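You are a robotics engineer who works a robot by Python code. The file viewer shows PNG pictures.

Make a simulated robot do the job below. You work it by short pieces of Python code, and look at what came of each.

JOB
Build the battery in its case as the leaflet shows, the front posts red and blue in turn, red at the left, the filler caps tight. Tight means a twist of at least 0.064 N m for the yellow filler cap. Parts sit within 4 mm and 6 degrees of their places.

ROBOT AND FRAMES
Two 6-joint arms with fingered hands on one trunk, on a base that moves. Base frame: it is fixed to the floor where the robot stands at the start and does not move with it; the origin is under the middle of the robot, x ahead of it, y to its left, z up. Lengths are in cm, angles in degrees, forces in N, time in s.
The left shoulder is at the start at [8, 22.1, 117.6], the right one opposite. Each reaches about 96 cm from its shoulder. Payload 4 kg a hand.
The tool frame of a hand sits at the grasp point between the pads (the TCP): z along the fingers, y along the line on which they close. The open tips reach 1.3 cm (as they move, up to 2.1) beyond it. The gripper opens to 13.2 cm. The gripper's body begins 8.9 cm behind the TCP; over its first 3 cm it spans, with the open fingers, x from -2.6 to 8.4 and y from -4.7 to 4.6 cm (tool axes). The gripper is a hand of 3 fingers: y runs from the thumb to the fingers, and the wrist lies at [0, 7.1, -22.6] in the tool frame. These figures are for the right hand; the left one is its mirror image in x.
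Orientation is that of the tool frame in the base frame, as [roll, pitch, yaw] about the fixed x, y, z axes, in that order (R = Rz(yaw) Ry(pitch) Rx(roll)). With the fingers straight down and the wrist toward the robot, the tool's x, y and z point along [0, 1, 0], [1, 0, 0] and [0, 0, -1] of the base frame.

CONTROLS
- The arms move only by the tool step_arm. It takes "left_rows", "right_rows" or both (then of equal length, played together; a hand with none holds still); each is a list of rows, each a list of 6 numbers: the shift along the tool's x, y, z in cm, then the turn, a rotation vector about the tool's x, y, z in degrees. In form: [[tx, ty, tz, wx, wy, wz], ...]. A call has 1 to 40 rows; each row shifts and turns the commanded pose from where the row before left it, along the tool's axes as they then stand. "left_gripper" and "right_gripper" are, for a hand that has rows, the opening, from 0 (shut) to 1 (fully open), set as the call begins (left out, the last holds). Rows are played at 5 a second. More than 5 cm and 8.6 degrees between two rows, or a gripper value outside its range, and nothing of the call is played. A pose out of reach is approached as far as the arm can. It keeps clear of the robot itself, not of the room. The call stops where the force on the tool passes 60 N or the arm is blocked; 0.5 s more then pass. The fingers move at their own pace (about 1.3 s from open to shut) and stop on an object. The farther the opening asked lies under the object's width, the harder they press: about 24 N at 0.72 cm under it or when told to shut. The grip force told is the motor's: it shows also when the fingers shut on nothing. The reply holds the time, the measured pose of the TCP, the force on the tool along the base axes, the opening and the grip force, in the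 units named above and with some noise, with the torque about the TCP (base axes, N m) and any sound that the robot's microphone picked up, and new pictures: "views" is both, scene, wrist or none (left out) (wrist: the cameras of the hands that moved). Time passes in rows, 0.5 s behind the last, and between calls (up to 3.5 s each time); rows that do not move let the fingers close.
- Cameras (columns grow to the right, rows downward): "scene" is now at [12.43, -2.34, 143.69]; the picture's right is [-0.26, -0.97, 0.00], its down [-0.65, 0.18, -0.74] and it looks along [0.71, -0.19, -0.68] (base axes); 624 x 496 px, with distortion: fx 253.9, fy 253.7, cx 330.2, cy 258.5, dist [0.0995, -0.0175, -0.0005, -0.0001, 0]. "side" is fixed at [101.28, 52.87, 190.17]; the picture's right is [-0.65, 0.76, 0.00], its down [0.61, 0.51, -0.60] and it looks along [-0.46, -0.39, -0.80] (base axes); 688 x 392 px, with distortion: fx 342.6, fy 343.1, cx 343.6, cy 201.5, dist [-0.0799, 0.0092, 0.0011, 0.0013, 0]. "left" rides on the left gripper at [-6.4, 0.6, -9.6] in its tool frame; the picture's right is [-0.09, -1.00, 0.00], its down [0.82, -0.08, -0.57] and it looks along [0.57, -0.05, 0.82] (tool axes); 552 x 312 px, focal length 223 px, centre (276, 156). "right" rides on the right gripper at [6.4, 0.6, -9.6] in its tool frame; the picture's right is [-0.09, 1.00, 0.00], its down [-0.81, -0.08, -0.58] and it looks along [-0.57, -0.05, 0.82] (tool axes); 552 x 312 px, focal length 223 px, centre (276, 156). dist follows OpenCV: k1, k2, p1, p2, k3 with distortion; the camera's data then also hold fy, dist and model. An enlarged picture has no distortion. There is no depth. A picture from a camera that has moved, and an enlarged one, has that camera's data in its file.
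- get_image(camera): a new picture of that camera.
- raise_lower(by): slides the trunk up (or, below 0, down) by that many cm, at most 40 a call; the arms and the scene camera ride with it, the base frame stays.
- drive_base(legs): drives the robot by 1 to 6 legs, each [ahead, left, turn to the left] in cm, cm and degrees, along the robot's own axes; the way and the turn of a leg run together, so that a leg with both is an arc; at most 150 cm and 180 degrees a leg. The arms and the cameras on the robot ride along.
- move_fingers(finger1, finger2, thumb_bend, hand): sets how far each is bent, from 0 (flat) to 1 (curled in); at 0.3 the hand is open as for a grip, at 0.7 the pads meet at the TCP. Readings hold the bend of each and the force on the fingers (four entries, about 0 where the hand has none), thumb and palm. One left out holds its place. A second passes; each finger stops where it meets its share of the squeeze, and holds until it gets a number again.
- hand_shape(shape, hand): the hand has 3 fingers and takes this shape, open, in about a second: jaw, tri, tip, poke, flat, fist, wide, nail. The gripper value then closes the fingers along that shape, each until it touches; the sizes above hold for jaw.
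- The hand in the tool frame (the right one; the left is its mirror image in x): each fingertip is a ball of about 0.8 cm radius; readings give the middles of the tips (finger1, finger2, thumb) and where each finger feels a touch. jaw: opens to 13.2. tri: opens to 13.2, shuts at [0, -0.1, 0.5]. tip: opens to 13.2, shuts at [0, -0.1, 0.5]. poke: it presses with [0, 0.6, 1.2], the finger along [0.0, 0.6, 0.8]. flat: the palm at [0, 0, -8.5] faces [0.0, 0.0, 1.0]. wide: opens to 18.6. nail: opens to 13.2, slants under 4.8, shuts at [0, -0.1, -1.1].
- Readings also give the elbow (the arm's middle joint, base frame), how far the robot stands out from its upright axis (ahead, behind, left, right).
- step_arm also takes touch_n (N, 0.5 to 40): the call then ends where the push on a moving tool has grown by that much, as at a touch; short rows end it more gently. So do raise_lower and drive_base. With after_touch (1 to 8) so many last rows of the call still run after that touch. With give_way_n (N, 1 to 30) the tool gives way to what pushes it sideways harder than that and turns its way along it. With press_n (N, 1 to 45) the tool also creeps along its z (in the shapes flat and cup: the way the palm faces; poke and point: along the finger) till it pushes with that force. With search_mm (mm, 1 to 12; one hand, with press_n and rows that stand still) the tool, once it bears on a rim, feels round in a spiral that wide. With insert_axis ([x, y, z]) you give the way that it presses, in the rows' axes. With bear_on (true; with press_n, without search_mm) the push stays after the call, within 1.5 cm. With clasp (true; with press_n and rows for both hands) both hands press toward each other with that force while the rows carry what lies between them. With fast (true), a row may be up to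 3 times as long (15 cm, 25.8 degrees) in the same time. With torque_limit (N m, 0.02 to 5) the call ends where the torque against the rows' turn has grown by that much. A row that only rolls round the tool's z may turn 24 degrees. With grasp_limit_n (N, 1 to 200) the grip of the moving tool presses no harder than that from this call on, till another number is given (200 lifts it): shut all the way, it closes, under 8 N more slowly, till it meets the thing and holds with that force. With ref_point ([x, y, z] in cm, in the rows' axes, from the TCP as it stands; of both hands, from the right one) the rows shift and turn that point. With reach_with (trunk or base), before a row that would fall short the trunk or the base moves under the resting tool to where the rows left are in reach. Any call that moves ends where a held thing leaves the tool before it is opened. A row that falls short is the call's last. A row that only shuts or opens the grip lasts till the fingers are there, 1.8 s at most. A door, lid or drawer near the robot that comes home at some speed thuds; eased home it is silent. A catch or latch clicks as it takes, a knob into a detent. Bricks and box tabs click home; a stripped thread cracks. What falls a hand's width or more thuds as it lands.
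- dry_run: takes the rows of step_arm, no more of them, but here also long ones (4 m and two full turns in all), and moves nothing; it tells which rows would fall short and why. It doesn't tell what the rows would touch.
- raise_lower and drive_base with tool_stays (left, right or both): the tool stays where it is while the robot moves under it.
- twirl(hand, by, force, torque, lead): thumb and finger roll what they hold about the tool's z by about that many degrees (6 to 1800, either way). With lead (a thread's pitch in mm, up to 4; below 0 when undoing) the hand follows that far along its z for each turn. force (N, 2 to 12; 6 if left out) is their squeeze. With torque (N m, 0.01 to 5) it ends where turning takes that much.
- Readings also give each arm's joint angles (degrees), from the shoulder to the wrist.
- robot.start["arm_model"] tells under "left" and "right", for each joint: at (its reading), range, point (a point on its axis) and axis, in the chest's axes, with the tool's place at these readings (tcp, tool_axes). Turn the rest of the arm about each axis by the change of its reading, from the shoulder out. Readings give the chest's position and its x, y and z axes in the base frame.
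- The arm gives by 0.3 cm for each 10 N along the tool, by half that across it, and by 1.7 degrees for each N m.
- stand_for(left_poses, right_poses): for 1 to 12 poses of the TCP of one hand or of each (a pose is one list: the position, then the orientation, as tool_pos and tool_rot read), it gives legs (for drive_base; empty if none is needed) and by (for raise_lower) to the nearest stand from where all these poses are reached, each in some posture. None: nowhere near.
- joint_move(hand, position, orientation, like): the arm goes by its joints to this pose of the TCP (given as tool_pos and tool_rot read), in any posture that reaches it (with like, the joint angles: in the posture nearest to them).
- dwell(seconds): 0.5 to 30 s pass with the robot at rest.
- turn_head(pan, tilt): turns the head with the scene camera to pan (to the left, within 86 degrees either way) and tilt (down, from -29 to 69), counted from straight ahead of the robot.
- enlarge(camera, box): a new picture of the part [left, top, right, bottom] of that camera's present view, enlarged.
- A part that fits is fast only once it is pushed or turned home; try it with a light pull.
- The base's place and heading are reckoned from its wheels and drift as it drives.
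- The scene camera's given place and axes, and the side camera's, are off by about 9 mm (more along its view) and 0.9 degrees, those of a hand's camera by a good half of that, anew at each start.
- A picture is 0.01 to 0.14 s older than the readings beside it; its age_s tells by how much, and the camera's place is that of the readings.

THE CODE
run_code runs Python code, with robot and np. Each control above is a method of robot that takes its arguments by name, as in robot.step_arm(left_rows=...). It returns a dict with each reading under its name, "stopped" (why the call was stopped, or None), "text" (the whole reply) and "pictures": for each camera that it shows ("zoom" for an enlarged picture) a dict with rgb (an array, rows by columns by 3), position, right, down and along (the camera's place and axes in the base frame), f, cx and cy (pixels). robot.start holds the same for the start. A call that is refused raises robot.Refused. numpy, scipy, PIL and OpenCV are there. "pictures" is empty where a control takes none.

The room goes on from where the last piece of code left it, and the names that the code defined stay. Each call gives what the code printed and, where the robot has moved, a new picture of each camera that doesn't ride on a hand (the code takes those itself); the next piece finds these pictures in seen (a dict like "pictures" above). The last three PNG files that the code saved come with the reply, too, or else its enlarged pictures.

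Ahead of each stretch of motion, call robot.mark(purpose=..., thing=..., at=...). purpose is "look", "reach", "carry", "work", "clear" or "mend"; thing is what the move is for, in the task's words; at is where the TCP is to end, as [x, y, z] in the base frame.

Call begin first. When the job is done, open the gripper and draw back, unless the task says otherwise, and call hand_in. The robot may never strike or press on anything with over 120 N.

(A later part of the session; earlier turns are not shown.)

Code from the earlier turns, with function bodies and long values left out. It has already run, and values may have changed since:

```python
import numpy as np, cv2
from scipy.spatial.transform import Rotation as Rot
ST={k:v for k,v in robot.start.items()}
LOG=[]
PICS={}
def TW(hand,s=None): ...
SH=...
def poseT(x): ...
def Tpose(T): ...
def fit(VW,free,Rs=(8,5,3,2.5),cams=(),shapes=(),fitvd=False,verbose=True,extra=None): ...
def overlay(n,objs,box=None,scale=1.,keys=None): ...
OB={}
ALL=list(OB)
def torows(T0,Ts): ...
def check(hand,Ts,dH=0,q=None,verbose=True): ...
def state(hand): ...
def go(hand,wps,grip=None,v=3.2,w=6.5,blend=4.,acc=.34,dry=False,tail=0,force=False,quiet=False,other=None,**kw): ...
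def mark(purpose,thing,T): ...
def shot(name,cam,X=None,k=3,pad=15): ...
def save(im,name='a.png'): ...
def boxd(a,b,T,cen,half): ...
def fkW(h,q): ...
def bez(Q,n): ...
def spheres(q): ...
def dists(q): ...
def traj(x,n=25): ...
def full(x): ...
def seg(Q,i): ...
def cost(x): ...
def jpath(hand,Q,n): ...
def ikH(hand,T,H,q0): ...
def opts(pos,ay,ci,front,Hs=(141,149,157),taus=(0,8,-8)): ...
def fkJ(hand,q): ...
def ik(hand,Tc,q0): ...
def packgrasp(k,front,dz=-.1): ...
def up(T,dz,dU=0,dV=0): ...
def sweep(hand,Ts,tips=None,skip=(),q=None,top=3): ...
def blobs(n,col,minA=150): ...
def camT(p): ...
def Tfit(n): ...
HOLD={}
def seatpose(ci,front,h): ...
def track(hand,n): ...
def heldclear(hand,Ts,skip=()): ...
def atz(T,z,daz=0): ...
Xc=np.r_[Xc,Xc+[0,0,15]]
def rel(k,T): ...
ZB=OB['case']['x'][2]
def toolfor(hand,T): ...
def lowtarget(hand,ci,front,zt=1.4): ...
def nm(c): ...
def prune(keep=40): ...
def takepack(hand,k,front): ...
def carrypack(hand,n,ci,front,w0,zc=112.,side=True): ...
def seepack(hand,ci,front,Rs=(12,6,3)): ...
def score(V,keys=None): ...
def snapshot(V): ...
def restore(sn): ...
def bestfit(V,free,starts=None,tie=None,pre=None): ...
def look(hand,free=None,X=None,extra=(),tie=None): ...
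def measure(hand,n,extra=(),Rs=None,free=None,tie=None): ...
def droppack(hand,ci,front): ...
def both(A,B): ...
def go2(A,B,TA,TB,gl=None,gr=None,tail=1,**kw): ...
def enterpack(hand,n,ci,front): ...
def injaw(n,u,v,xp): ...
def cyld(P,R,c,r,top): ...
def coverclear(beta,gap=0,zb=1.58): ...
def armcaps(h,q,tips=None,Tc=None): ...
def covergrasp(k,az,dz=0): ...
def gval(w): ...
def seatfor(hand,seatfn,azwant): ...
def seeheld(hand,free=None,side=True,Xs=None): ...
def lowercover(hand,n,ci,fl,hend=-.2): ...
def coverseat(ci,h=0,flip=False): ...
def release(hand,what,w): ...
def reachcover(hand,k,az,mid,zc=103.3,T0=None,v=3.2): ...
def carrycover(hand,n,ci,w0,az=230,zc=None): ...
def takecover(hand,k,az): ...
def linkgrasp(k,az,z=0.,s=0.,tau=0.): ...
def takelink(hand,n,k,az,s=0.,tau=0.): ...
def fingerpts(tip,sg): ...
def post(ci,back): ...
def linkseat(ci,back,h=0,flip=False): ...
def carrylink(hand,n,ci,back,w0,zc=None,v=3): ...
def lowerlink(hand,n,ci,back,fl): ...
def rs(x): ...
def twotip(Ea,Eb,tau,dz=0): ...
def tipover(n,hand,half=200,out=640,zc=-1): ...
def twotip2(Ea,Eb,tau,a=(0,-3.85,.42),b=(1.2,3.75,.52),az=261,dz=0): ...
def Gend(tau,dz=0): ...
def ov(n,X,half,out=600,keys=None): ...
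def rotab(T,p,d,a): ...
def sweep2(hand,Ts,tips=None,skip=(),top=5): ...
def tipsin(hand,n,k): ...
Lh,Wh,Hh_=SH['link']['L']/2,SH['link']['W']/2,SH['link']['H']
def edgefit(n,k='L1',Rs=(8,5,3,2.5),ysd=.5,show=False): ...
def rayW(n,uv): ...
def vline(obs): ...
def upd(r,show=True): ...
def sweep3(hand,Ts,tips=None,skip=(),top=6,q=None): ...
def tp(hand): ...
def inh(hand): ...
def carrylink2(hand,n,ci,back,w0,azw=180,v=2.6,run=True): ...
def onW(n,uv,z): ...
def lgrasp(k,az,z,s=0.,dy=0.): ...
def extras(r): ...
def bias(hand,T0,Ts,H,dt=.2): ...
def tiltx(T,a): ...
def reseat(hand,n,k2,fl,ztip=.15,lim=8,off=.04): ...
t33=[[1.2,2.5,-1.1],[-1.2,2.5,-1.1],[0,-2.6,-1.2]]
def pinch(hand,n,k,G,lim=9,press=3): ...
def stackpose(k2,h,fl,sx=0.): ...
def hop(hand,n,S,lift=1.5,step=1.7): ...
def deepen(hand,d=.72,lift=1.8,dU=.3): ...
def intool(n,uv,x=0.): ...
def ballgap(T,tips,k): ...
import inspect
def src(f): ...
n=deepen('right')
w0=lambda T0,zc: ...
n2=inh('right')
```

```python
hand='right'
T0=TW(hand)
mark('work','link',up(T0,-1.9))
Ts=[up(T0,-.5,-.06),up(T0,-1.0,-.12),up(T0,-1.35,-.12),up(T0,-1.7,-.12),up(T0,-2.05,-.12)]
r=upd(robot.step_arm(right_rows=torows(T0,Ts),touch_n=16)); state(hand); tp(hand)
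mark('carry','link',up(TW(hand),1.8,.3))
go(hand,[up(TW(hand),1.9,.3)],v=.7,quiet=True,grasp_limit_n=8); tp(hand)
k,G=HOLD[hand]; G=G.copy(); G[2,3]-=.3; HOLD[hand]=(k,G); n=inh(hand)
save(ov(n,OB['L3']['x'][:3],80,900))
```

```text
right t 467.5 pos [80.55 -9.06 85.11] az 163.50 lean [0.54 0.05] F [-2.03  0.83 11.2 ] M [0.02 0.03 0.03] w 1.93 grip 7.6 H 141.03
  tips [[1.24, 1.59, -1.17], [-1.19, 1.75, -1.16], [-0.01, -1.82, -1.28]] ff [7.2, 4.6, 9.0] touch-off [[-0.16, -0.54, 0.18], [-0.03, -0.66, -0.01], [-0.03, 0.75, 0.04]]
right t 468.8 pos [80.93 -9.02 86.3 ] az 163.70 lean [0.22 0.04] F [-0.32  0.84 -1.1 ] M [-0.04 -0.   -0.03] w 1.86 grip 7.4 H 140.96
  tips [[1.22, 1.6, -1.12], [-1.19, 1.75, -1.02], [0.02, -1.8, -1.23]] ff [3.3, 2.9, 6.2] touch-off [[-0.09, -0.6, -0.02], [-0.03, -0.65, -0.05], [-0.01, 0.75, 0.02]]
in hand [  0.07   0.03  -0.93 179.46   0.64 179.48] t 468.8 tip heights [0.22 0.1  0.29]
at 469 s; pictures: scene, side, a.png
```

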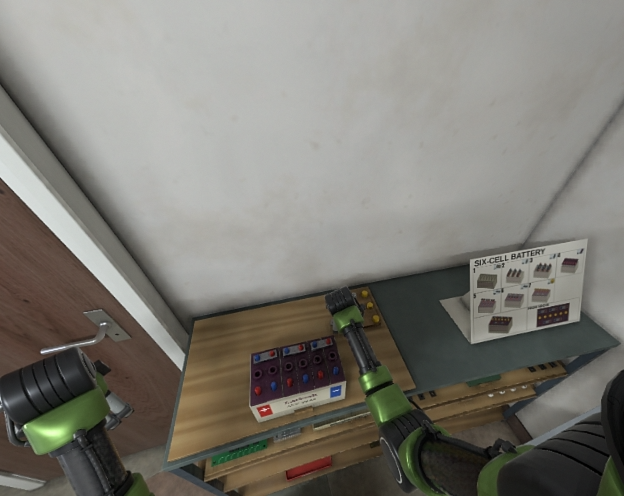

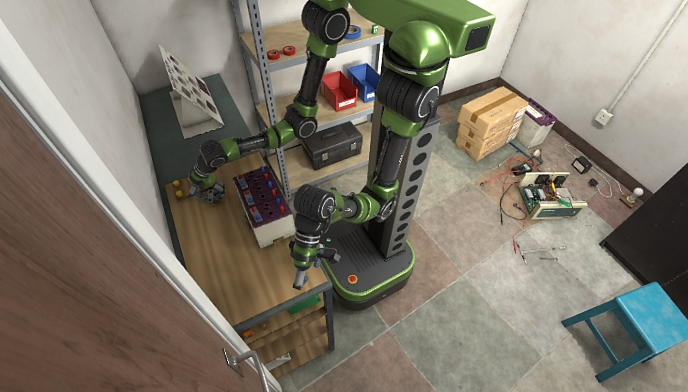

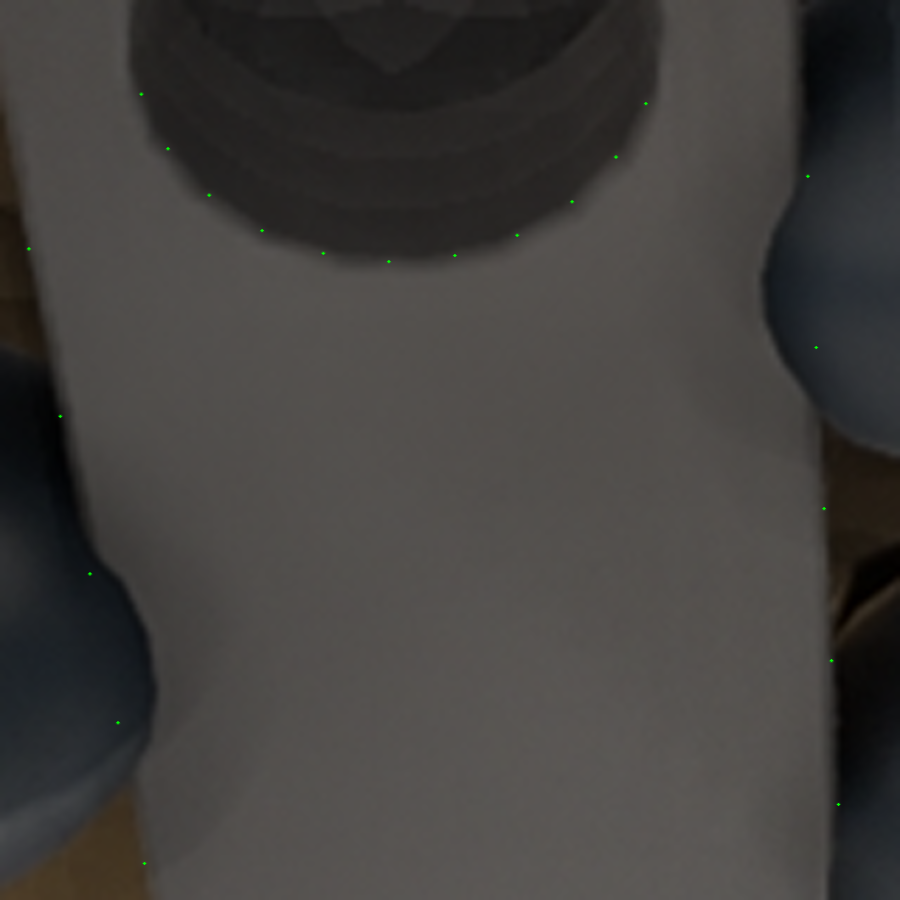

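```python
bestfit({n:ALL},{'L3':[0,1,2,3,4,5],'L4':[0,1,5]})
HOLD['right']=('L3',np.linalg.inv(Tfit(n))@poseT(OB['L3']['x'])); print(Tpose(HOLD['right'][1]), OB['L3']['x'],OB['L4']['x'])
w0=lambda T0,zc:[up(atz(T0,zc+1.2),0,.3,0)]
n,fl=carrylink2('right',n,2,False,w0,v=1.7,run=True)
save(ov(n,OB['L3']['x'][:3],130,1000))
```

```text
R193 score 104 vd [ 0.01 -0.1  -0.06  0.02 -0.01  0.09] [('R193', 'L3', 72, 0.21), ('R193', 'L4', 14, 0.38)]
[  0.07   0.03  -0.93 179.46   0.65 179.48] [80.77 -9.17 87.29 -0.75 -0.78 74.05] [  80.03  -10.42   85.25    0.      0.   -106.88]
  check right n 31 err 0.00@30 margin 12.0 elbow z 104 step 3 end [ -44.    7.  122.  -29.  -99. -145.]
  held [(0.7, 'P3', 30), (0.8, 'P1', 30), (1.3, 'L4', 0), (1.9, 'P5', 26)]
  clear [(0.5, 'f0', 'P3', 28), (0.5, 'f1', 'P1', 28), (1.2, 'f2', 'P1', 28), (1.3, 'f1', 'P3', 23), (1.3, 'f2', 'P3', 28), (1.5, 'f2', 'P5', 20), (1.6, 'f0', 'P4', 18)]
  arms (np.float64(15.6), 'fore', 'wrist', 30)
right t 475.7 pos [ 60.37  12.15 100.07] az 177.19 lean [-0.73 -0.57] F [-1.46  0.19 -0.2 ] M [-0.   -0.02 -0.01] w 1.85 grip 7.6 H 141.17
  tips [[1.22, 1.6, -1.12], [-1.19, 1.75, -1.02], [0.02, -1.8, -1.23]] ff [3.3, 3.7, 7.0] touch-off [[-0.12, -0.6, 0.06], [-0.01, -0.66, -0.15], [0.0, 0.71, -0.01]]
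R194 score 719 vd [-0.03  0.04  0.1  -0.   -0.02 -0.07] [('R194', 'L3', 74, 0.49), ('S195', 'L3', 73, 0.16)]
slip [ 0.03  0.01 -0.03 -1.23 -1.47 -0.36]
to seat [ 0.02 -0.04  2.76 -1.04 -1.48 -0.32] [0.31 0.13 0.27]
at 476 s; pictures: scene, side, a.png
```

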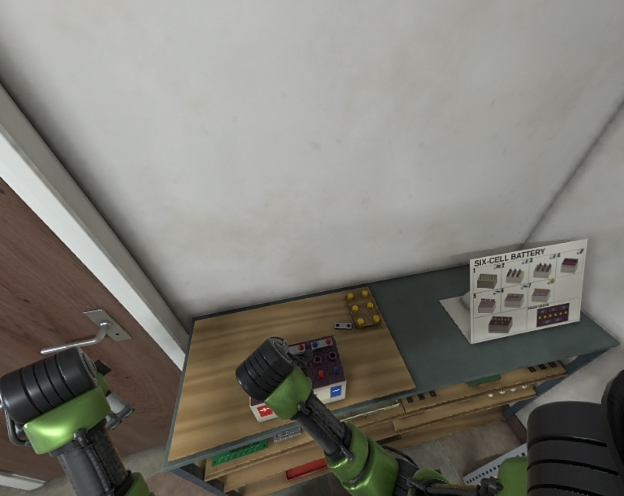

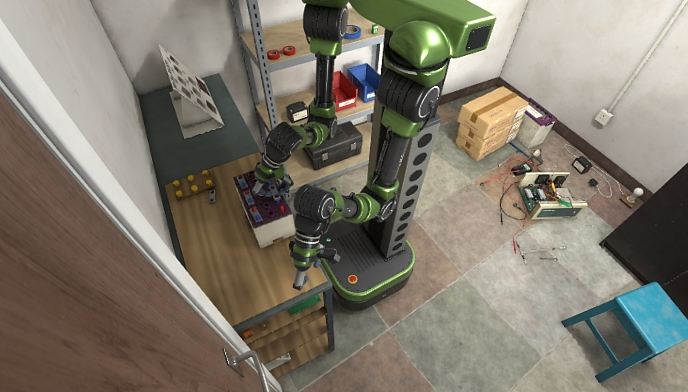

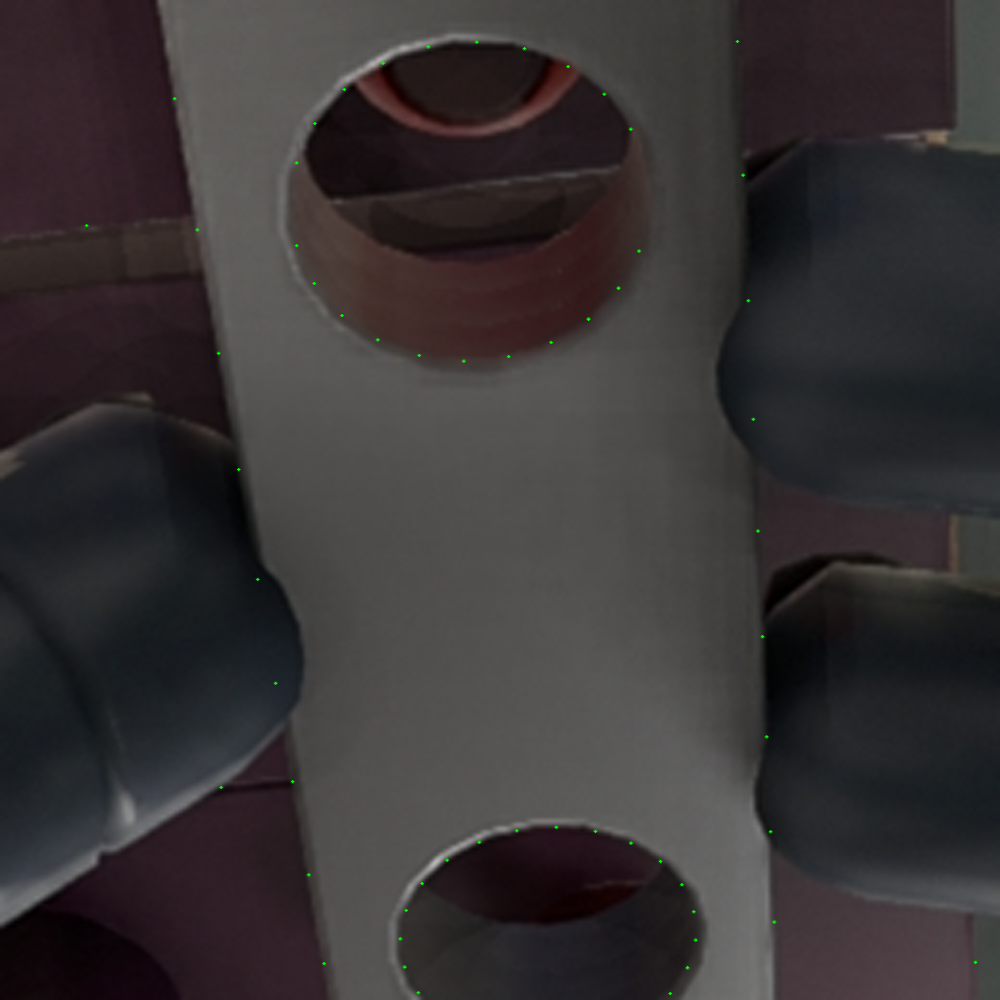

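```python
n=lowerlink('right',n,2,False,fl); state('right')
save(ov(n,OB['L3']['x'][:3],130,1000))
```

```text
STOPPED: stopped in row 10 (right hand): the force on the tool changed by as much as was asked; the commanded pose now lies on the row's line, as far along as the tool got
right t 478.1 pos [60.24 12.08 97.89] az 177.54 lean [-1.68 -1.93] F [-0.14 -0.48  0.2 ] M [ 0.01 -0.09  0.02] w 1.8 grip 7.9 H 141.16
R196 score 660 vd [ 0.06 -0.08 -0.02  0.02 -0.01 -0.1 ] [('R196', 'L3', 27, 0.33), ('S197', 'L3', 41, 0.14)]
slip [-0.01 -0.   -0.01  0.23 -0.03 -0.03]
to seat [ 0.11 -0.    0.59  0.13 -0.09  0.  ] [3.5, 3.6, 0.0, 0.1, 9.4, 0.0] [[1.11, 1.17, -1.14], [-1.19, 1.2, -1.17], [-0.12, -1.2, -0.98]]
right t 478.1 pos [60.24 12.08 97.89] az 177.54 lean [-1.68 -1.93] F [-0.14 -0.48  0.2 ] M [ 0.01 -0.09  0.02] w 1.8 grip 7.9 H 141.16
at 478 s; pictures: scene, side, a.png
```

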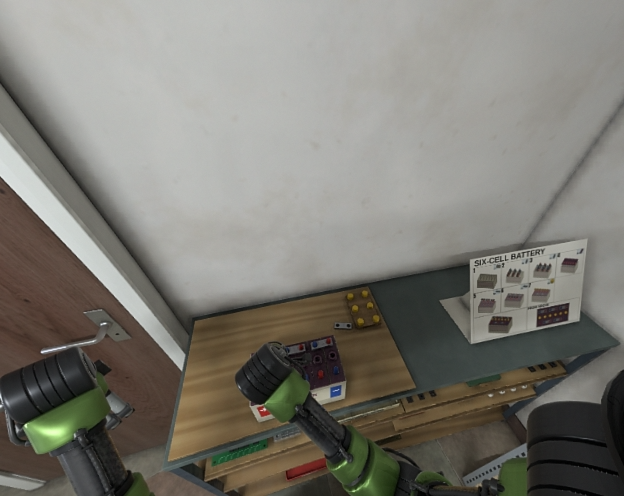

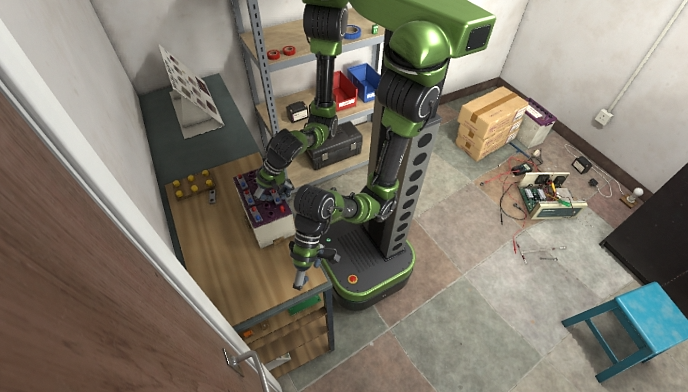

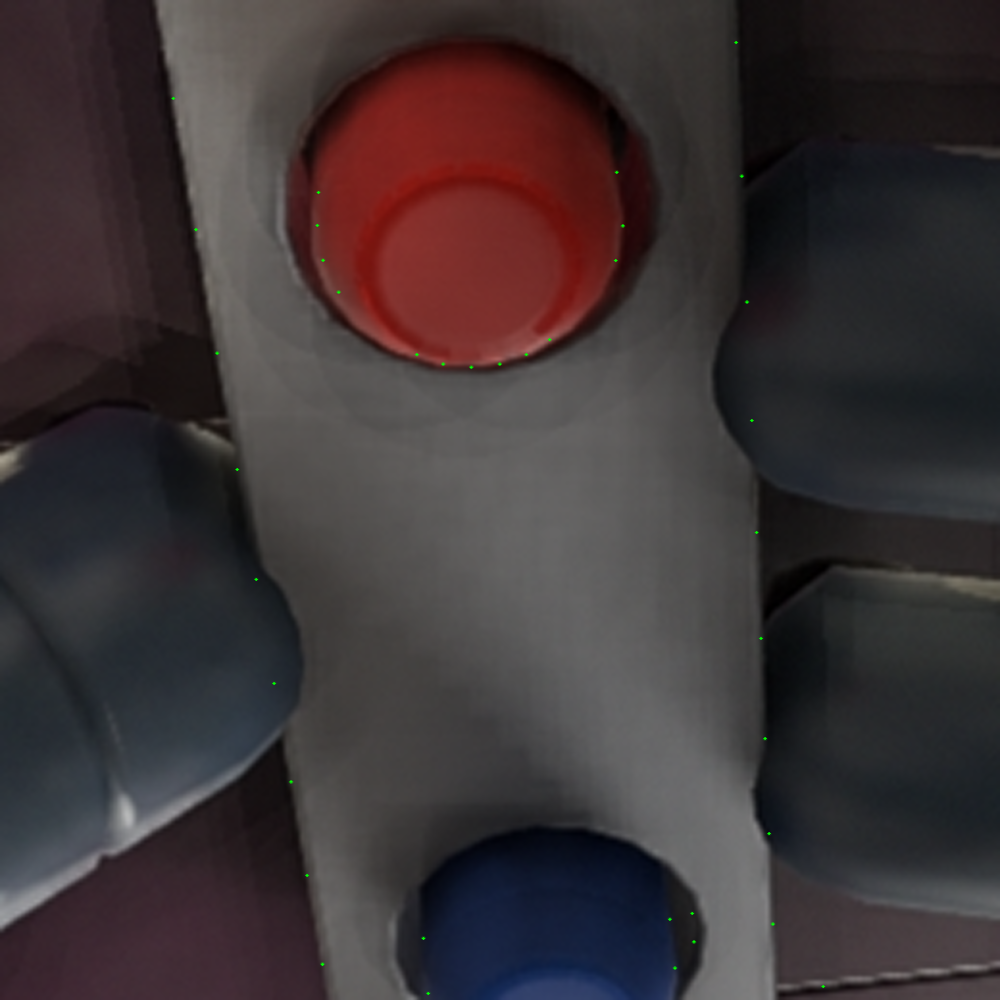

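```python
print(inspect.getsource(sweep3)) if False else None
release('right','link',3.0)
OB['L3']['x']=Tpose(linkseat(2,False,0,fl))
T0=TW('right'); Th=linkgrasp('L4',164,1.7)
w=[atz(T0,103.2),up(atz(Th,103.2),0,.3,0),Th]
Ts=go('right',w,v=3.0,blend=[2.0,5],dry=True); sweep3('right',Ts[1:],t33,top=7)
```

```text
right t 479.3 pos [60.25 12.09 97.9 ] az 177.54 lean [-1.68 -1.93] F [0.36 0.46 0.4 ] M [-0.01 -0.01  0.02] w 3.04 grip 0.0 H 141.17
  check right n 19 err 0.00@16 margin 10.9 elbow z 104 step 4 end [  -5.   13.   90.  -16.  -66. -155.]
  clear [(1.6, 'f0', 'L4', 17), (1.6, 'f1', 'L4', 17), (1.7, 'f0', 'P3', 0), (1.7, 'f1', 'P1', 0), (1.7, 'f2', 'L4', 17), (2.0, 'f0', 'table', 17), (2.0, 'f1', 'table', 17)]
at 479 s; pictures: scene, side
```

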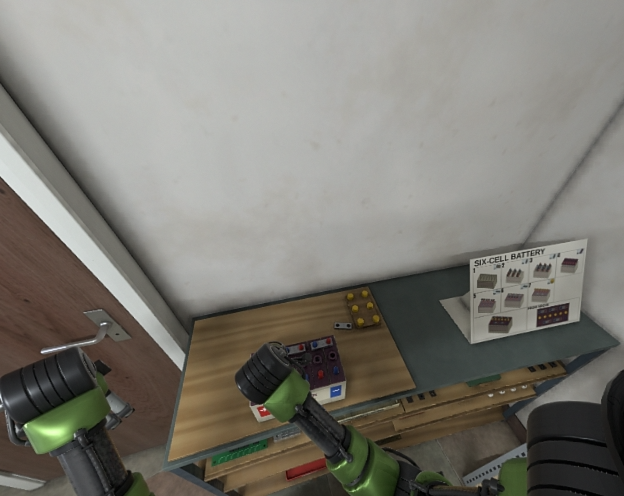

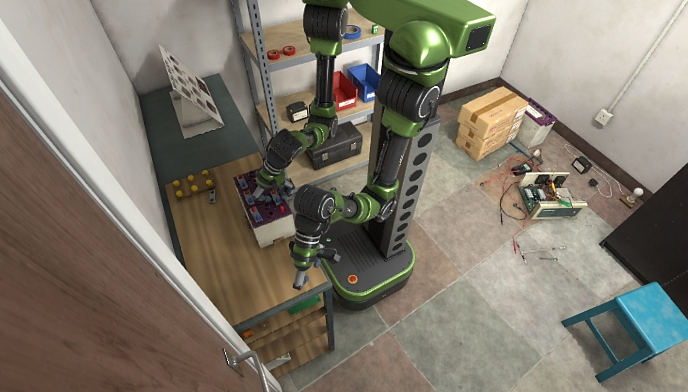

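```python
mark('reach','link',Th)
go('right',w,v=3.0,blend=[2.0,5],grip=gval(3.4),tail=1,quiet=True); tp('right')
n=look('right',{'L4':[0,1,5],'K4':[0,1],'K1':[0,1]})
print(OB['L4']['x'],OB['K4']['x'],OB['K1']['x'])
s=nm('S'); shot(s,'side',Xc,6,4); c=nm('H'); shot(c,'scene',Xc,6,4)
save(np.hstack([ov(n,OB['L4']['x'][:3],130,600),ov(s,Xc,45,600),ov(c,Xc,55,600)]))
```

```text
right t 483.7 pos [ 80.   -10.57  86.88] az 163.30 lean [-0.06 -0.19] F [-0.44  0.58 -0.2 ] M [ 0.02 -0.    0.02] w 3.39 grip 0.0 H 140.98
  tips [[1.18, 2.56, -1.1], [-1.15, 2.43, -1.09], [0.0, -2.6, -1.18]] ff [0.1, 0.0, 0.0] touch-off [None, None, None]
R198 score 74 vd [ 0.   -0.09  0.09  0.01  0.01 -0.  ] [('R198', 'L4', 47, 0.3), ('R198', 'K4', 30, 1.07)]
[  80.21  -10.49   85.25    0.      0.   -110.77] [ 79.57 -16.81  86.38   0.     0.     0.  ] [ 79.51 -22.81  86.38   0.     0.     0.  ]
Traceback (most recent call last):
  File "code203", line 6, in <module>
    save(np.hstack([ov(n,OB['L4']['x'][:3],130,600),ov(s,Xc,45,600),ov(c,Xc,55,600)]))
                                                    ~~^^^^^^^^^^^^^
  File "code124", line 7, in ov
    u,v=projN(view(n),np.array(X,float)); im=overlay(n,ALL,[u-half,v-half,u+half,v+half],out/(2*half),keys); o=np.zeros((out,out,3),np.uint8); o[:im.shape[0],:im.shape[1]]=im[:out,:out]; return o
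    ^^^
ValueError: too many values to unpack (expected 2)
at 484 s; pictures: scene, side, 2977_zoom.png, 2978_zoom.png, 2979_zoom.png
```

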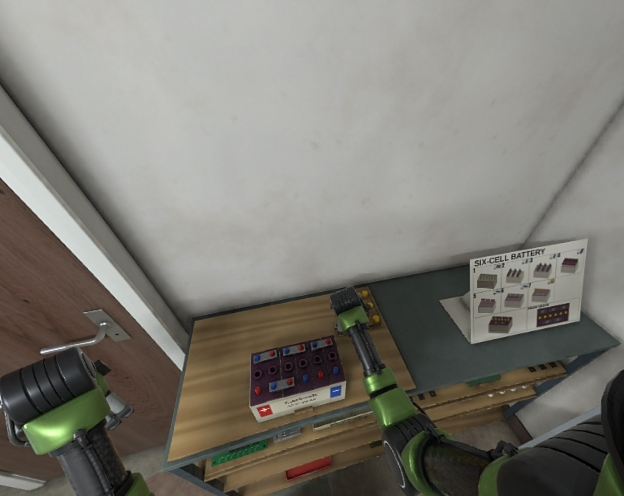

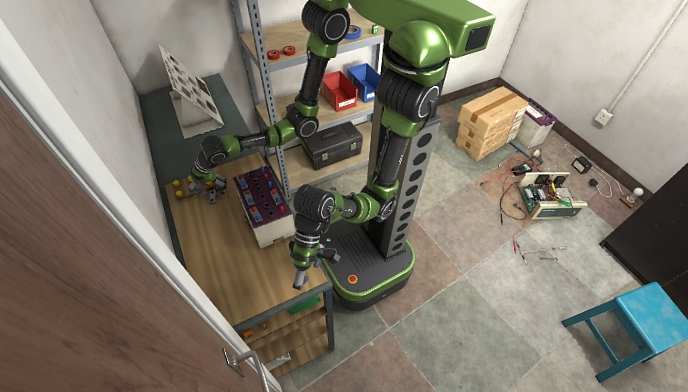

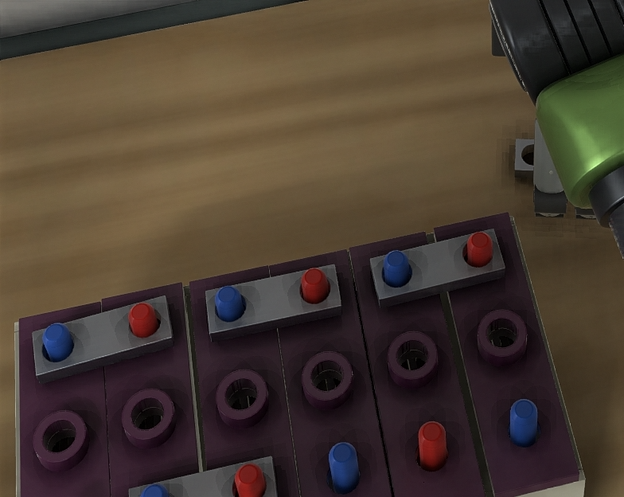

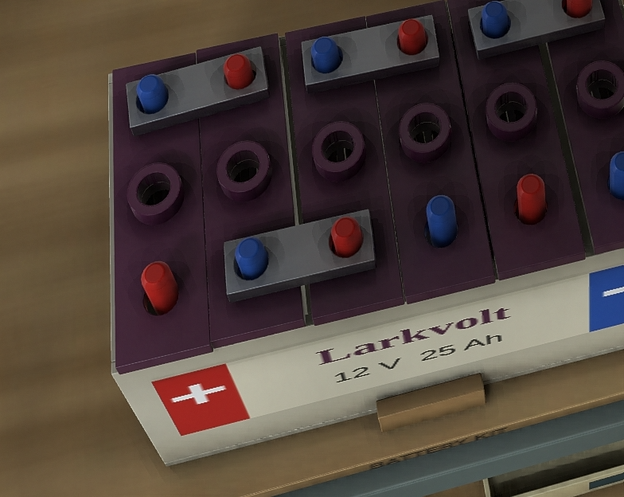

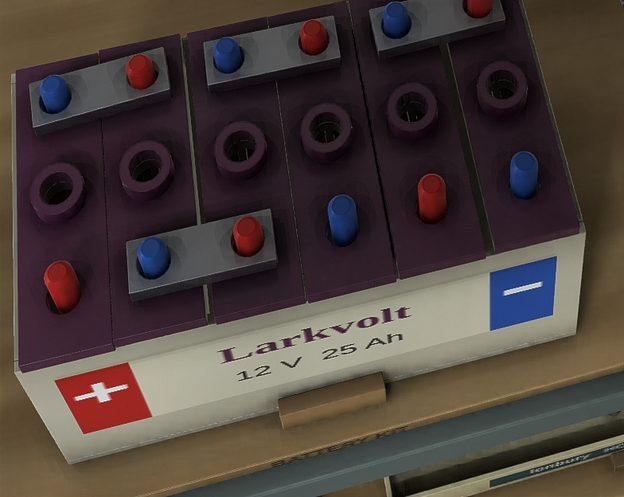

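```python
print(np.shape(Xc))
im=overlay(n,ALL,[0,0,552,312],3)
save(im)
```

```text
(144, 3)
at 484 s; pictures: a.png
```

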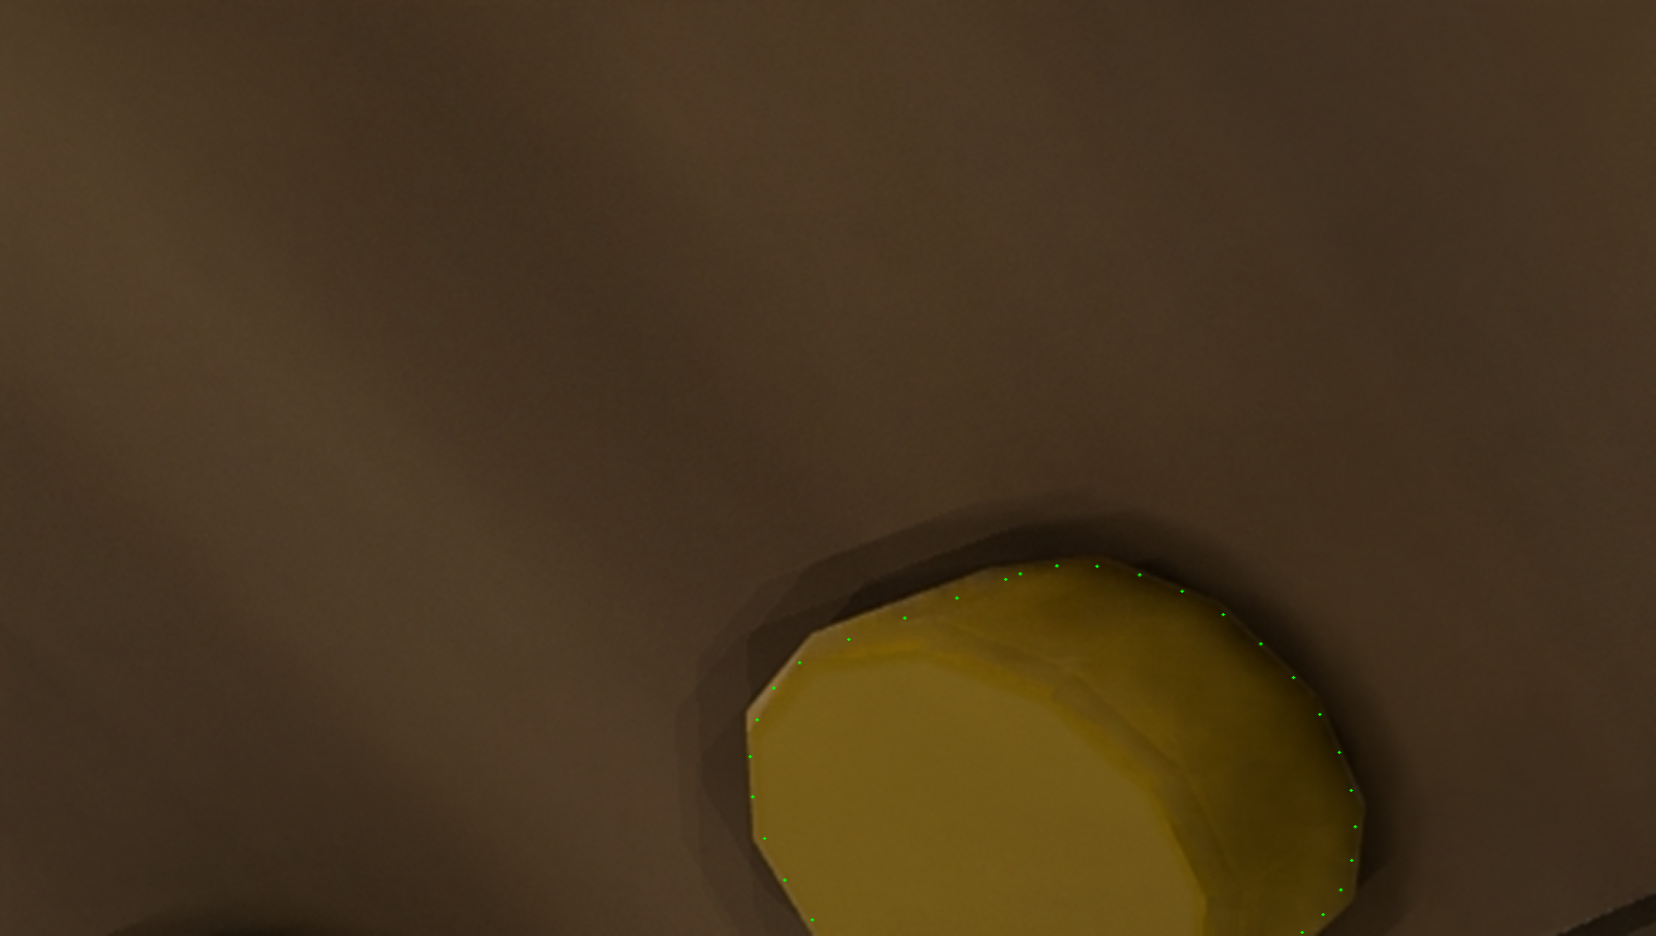

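```python
im=overlay(n,ALL,[0,0,1656,936],1)
save(im)
print(list(PICS[n].keys()) if isinstance(PICS[n],dict) else type(PICS[n]))
print(SH['cap'] if 'cap' in SH else SH.keys()) if False else None
```

```text
['rgb', 'position', 'right', 'down', 'along', 'f', 'cx', 'cy', 'cam', 'st', 'sd', 'n', 'tiles', 'W', 'ch', 'caps']
at 484 s; pictures: a.png
```

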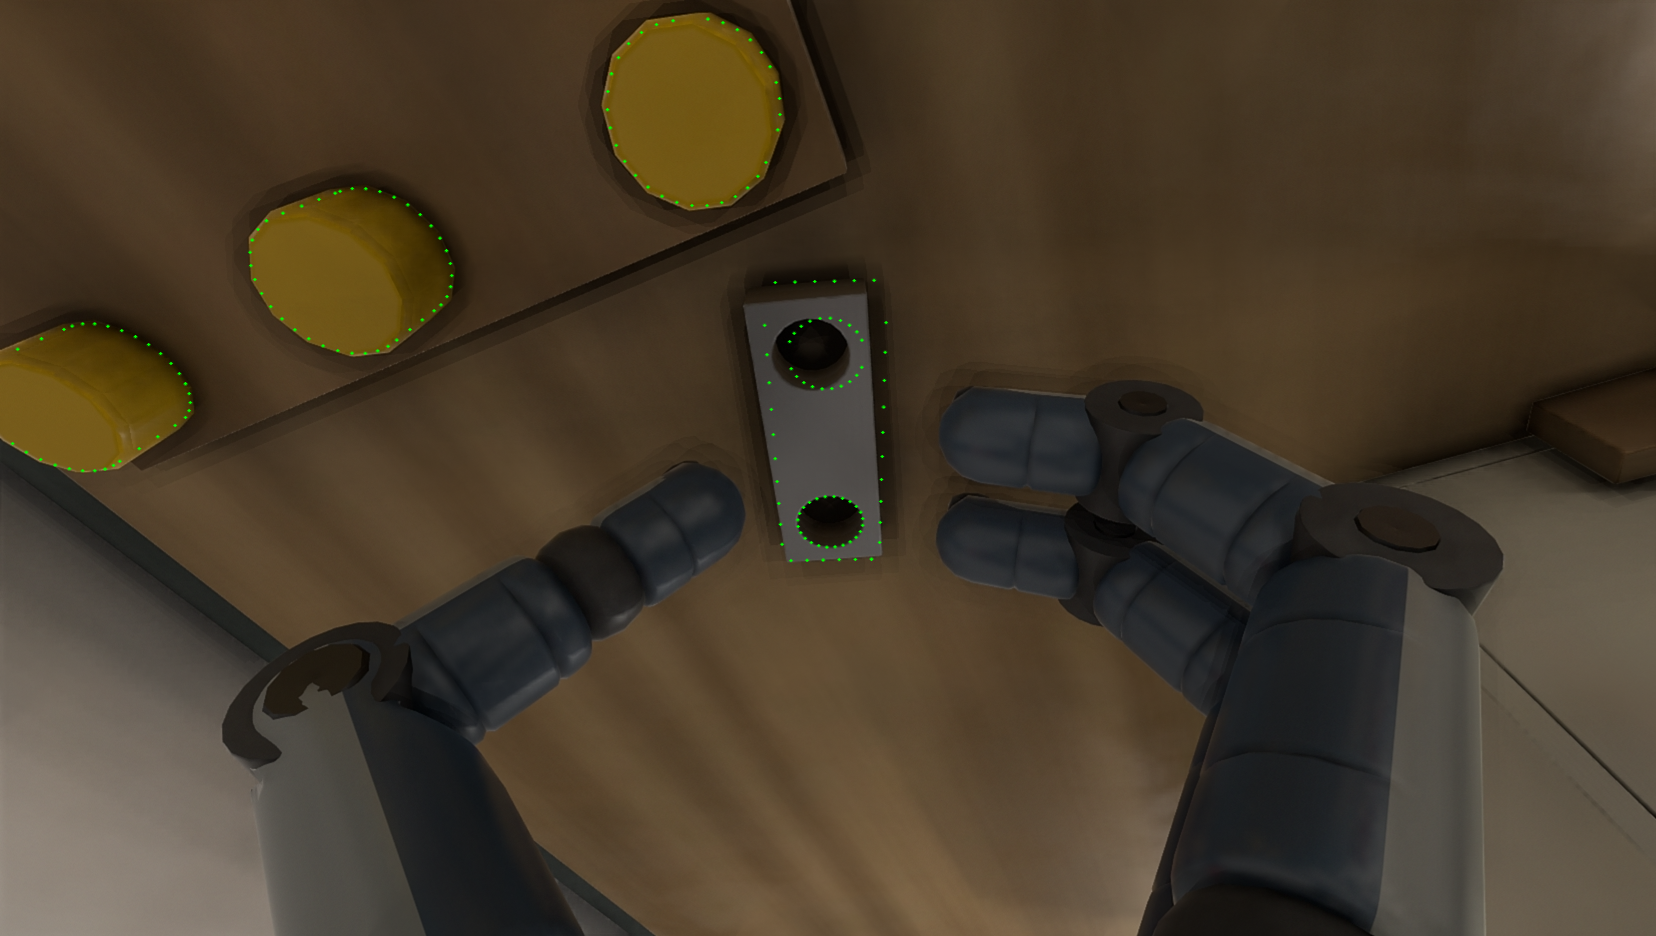

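```python
res=[]
for du,yaw in((.15,-107),(.25,-106),(.1,-105)):
    OB['L4']['x']=np.array([80.21+du,-10.55,ZB,0,0,yaw])
    fit({n:['L4']},{'L4':[0,1,5]},Rs=(10,6,4,3),verbose=False); res.append((score({n:['L4']}),OB['L4']['x'].copy()))
print(res); OB['L4']['x']=max(res,key=lambda a:a[0])[1]
save(overlay(n,ALL,[500,0,1200,650],1.5))
```

```text
[(np.float32(72.91726), array([  80.35,  -10.53,   85.25,    0.  ,    0.  , -106.79])), (np.float32(72.91701), array([  80.35,  -10.53,   85.25,    0.  ,    0.  , -106.79])), (np.float32(72.91742), array([  80.35,  -10.53,   85.25,    0.  ,    0.  , -106.79]))]
at 484 s; pictures: a.png
```

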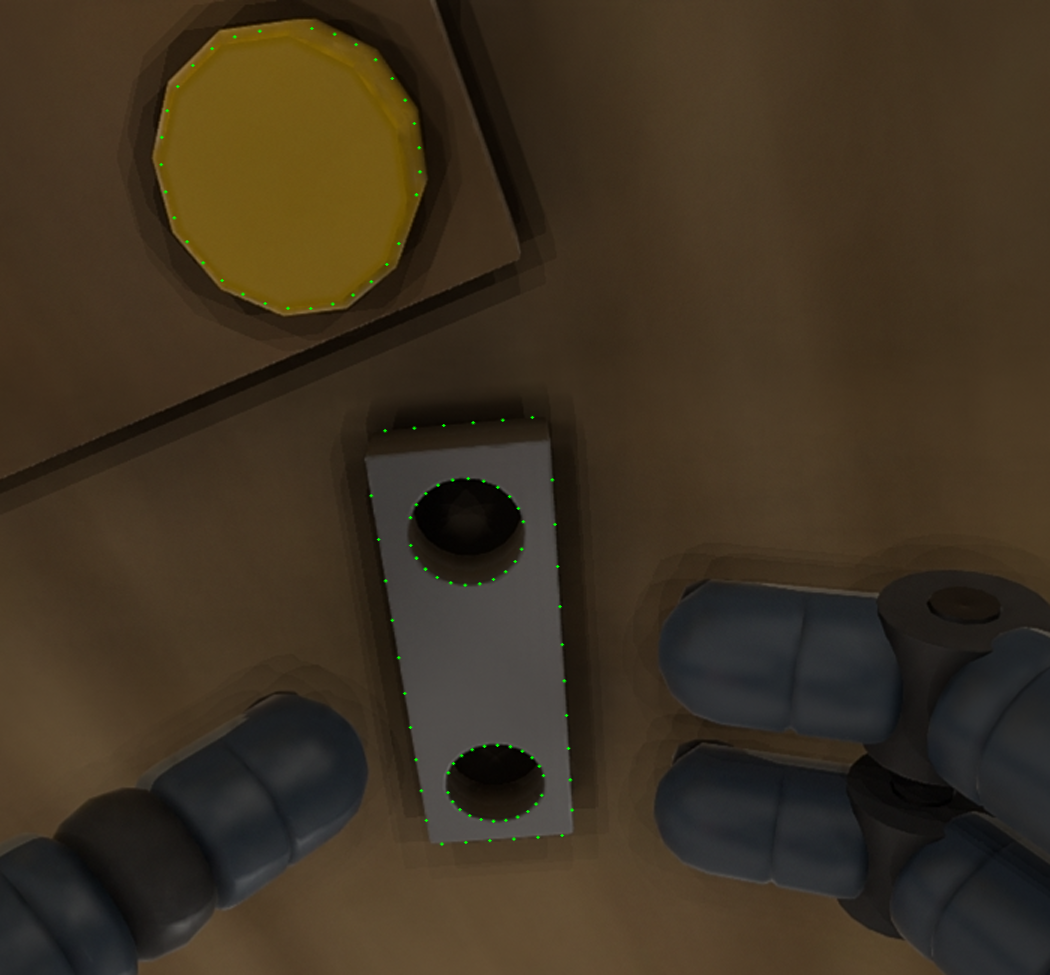

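```python
import linecache,re
ks=sorted([k for k in linecache.cache if k.startswith('code')],key=lambda s:int(re.sub(r'\D','',s) or 0))
print(ks[-5:],len(ks))
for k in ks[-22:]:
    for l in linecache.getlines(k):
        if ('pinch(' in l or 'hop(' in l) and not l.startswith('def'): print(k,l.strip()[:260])
```

```text
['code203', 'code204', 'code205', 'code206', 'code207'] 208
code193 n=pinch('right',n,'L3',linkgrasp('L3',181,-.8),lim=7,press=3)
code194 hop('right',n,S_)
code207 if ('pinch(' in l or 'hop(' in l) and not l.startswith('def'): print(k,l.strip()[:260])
at 484 s; pictures: none, as the robot has not moved
```

```python
mark('reach','link',linkgrasp('L4',164,-.3))
n=pinch('right',n,'L4',linkgrasp('L4',164,-.8),lim=7,press=3)
print(OB['L4']['x'],OB['K4']['x'])
def hop2(hand,n,S,run=False):
    T0=Tfit(n); T1=toolfor(hand,S); d=T1[:3,3]-T0[:3,3]; top=d[2]+.55
    def P(f,z):
        T=T0.copy(); T[:2,3]+=f*d[:2]; T[2,3]+=z
        T[:3,:3]=(Rot.from_rotvec(min(1,f)*(Rot.from_matrix(T1[:3,:3]@T0[:3,:3].T)).as_rotvec())).as_matrix()@T0[:3,:3]; return T
    Ts=[P(0,.8),P(.02,1.95),P(.13,top-.1),P(.38,top),P(.68,top),P(.92,top-.1),P(1,d[2]+.15),P(1,d[2]-.2)]
    check(hand,Ts); heldclear(hand,Ts[1:-2]); sweep3(hand,Ts[1:],skip=(HOLD[hand][0],),top=6)
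    if not run: return
    mark('carry','link',T1); r=upd(robot.step_arm(**{hand+'_rows':torows(T0,Ts)})); extras(r); state(hand); tp(hand)
x=OB['L4']['x']; a=np.radians(x[5]+90); tdir=np.array([np.cos(a),np.sin(a)]); tdir*=np.sign(tdir[0])
S_=poseT([*(OB['K4']['x'][:2]+.2*tdir),87.82,0,0,x[5]])
hop2('right',n,S_)
save(overlay(n,ALL,[500,0,1200,750],1.3))
```

```text
STOPPED: stopped in row 8 (right hand): the force on the tool changed by as much as was asked; the commanded pose now lies on the row's line, as far along as the tool got
right t 486.0 pos [ 80.42 -10.29  84.83] az 163.20 lean [0.03 0.1 ] F [-0.17 -0.39  1.7 ] M [-0.01 -0.04 -0.04] w 3.39 grip 0.1 H 140.97
  tips [[1.18, 2.56, -1.1], [-1.15, 2.43, -1.09], [0.0, -2.6, -1.18]] ff [0.0, 0.0, 1.2] touch-off [None, None, [0.26, 0.07, 1.03]]
right t 488.8 pos [ 80.47 -10.43  84.82] az 163.30 lean [0.06 0.19] F [2.39 1.03 2.8 ] M [-0.03 -0.02 -0.01] w 1.88 grip 6.9 H 140.98
  tips [[1.2, 1.72, -1.08], [-1.21, 1.67, -1.06], [0.01, -1.84, -1.35]] ff [2.8, 3.3, 7.8] touch-off [[0.0, -0.59, -0.03], [0.0, -0.52, -0.11], [-0.01, 0.62, 0.43]]
R201 score 96 vd [-0.05 -0.05  0.05  0.   -0.04  0.02] [('R201', 'L4', 67, 0.13)]
in hand [   0.12    0.04   -0.49 -179.94    0.41    0.27] [0.59 0.58 0.86]
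[  80.34  -10.54   85.25    0.01   -0.22 -106.99] [ 79.57 -16.81  86.38   0.     0.     0.  ]
  check right n 8 err 0.00@7 margin 7.9 elbow z 105 step 2 end [   3.   13.   91.  -10.  -65. -164.]
  held [(0.4, 'K4', 4), (2.1, 'K1', 4), (3.3, 'K5', 4), (5.0, 'K2', 4)]
  clear [(-0.2, 'f1', 'K4', 6), (-0.1, 'f0', 'K4', 6), (0.3, 'f2', 'K4', 6), (0.8, 'm2', 'K5', 6), (1.0, 'f2', 'K5', 6), (1.7, 'f0', 'table', 0)]
at 489 s; pictures: scene, side, a.png
```

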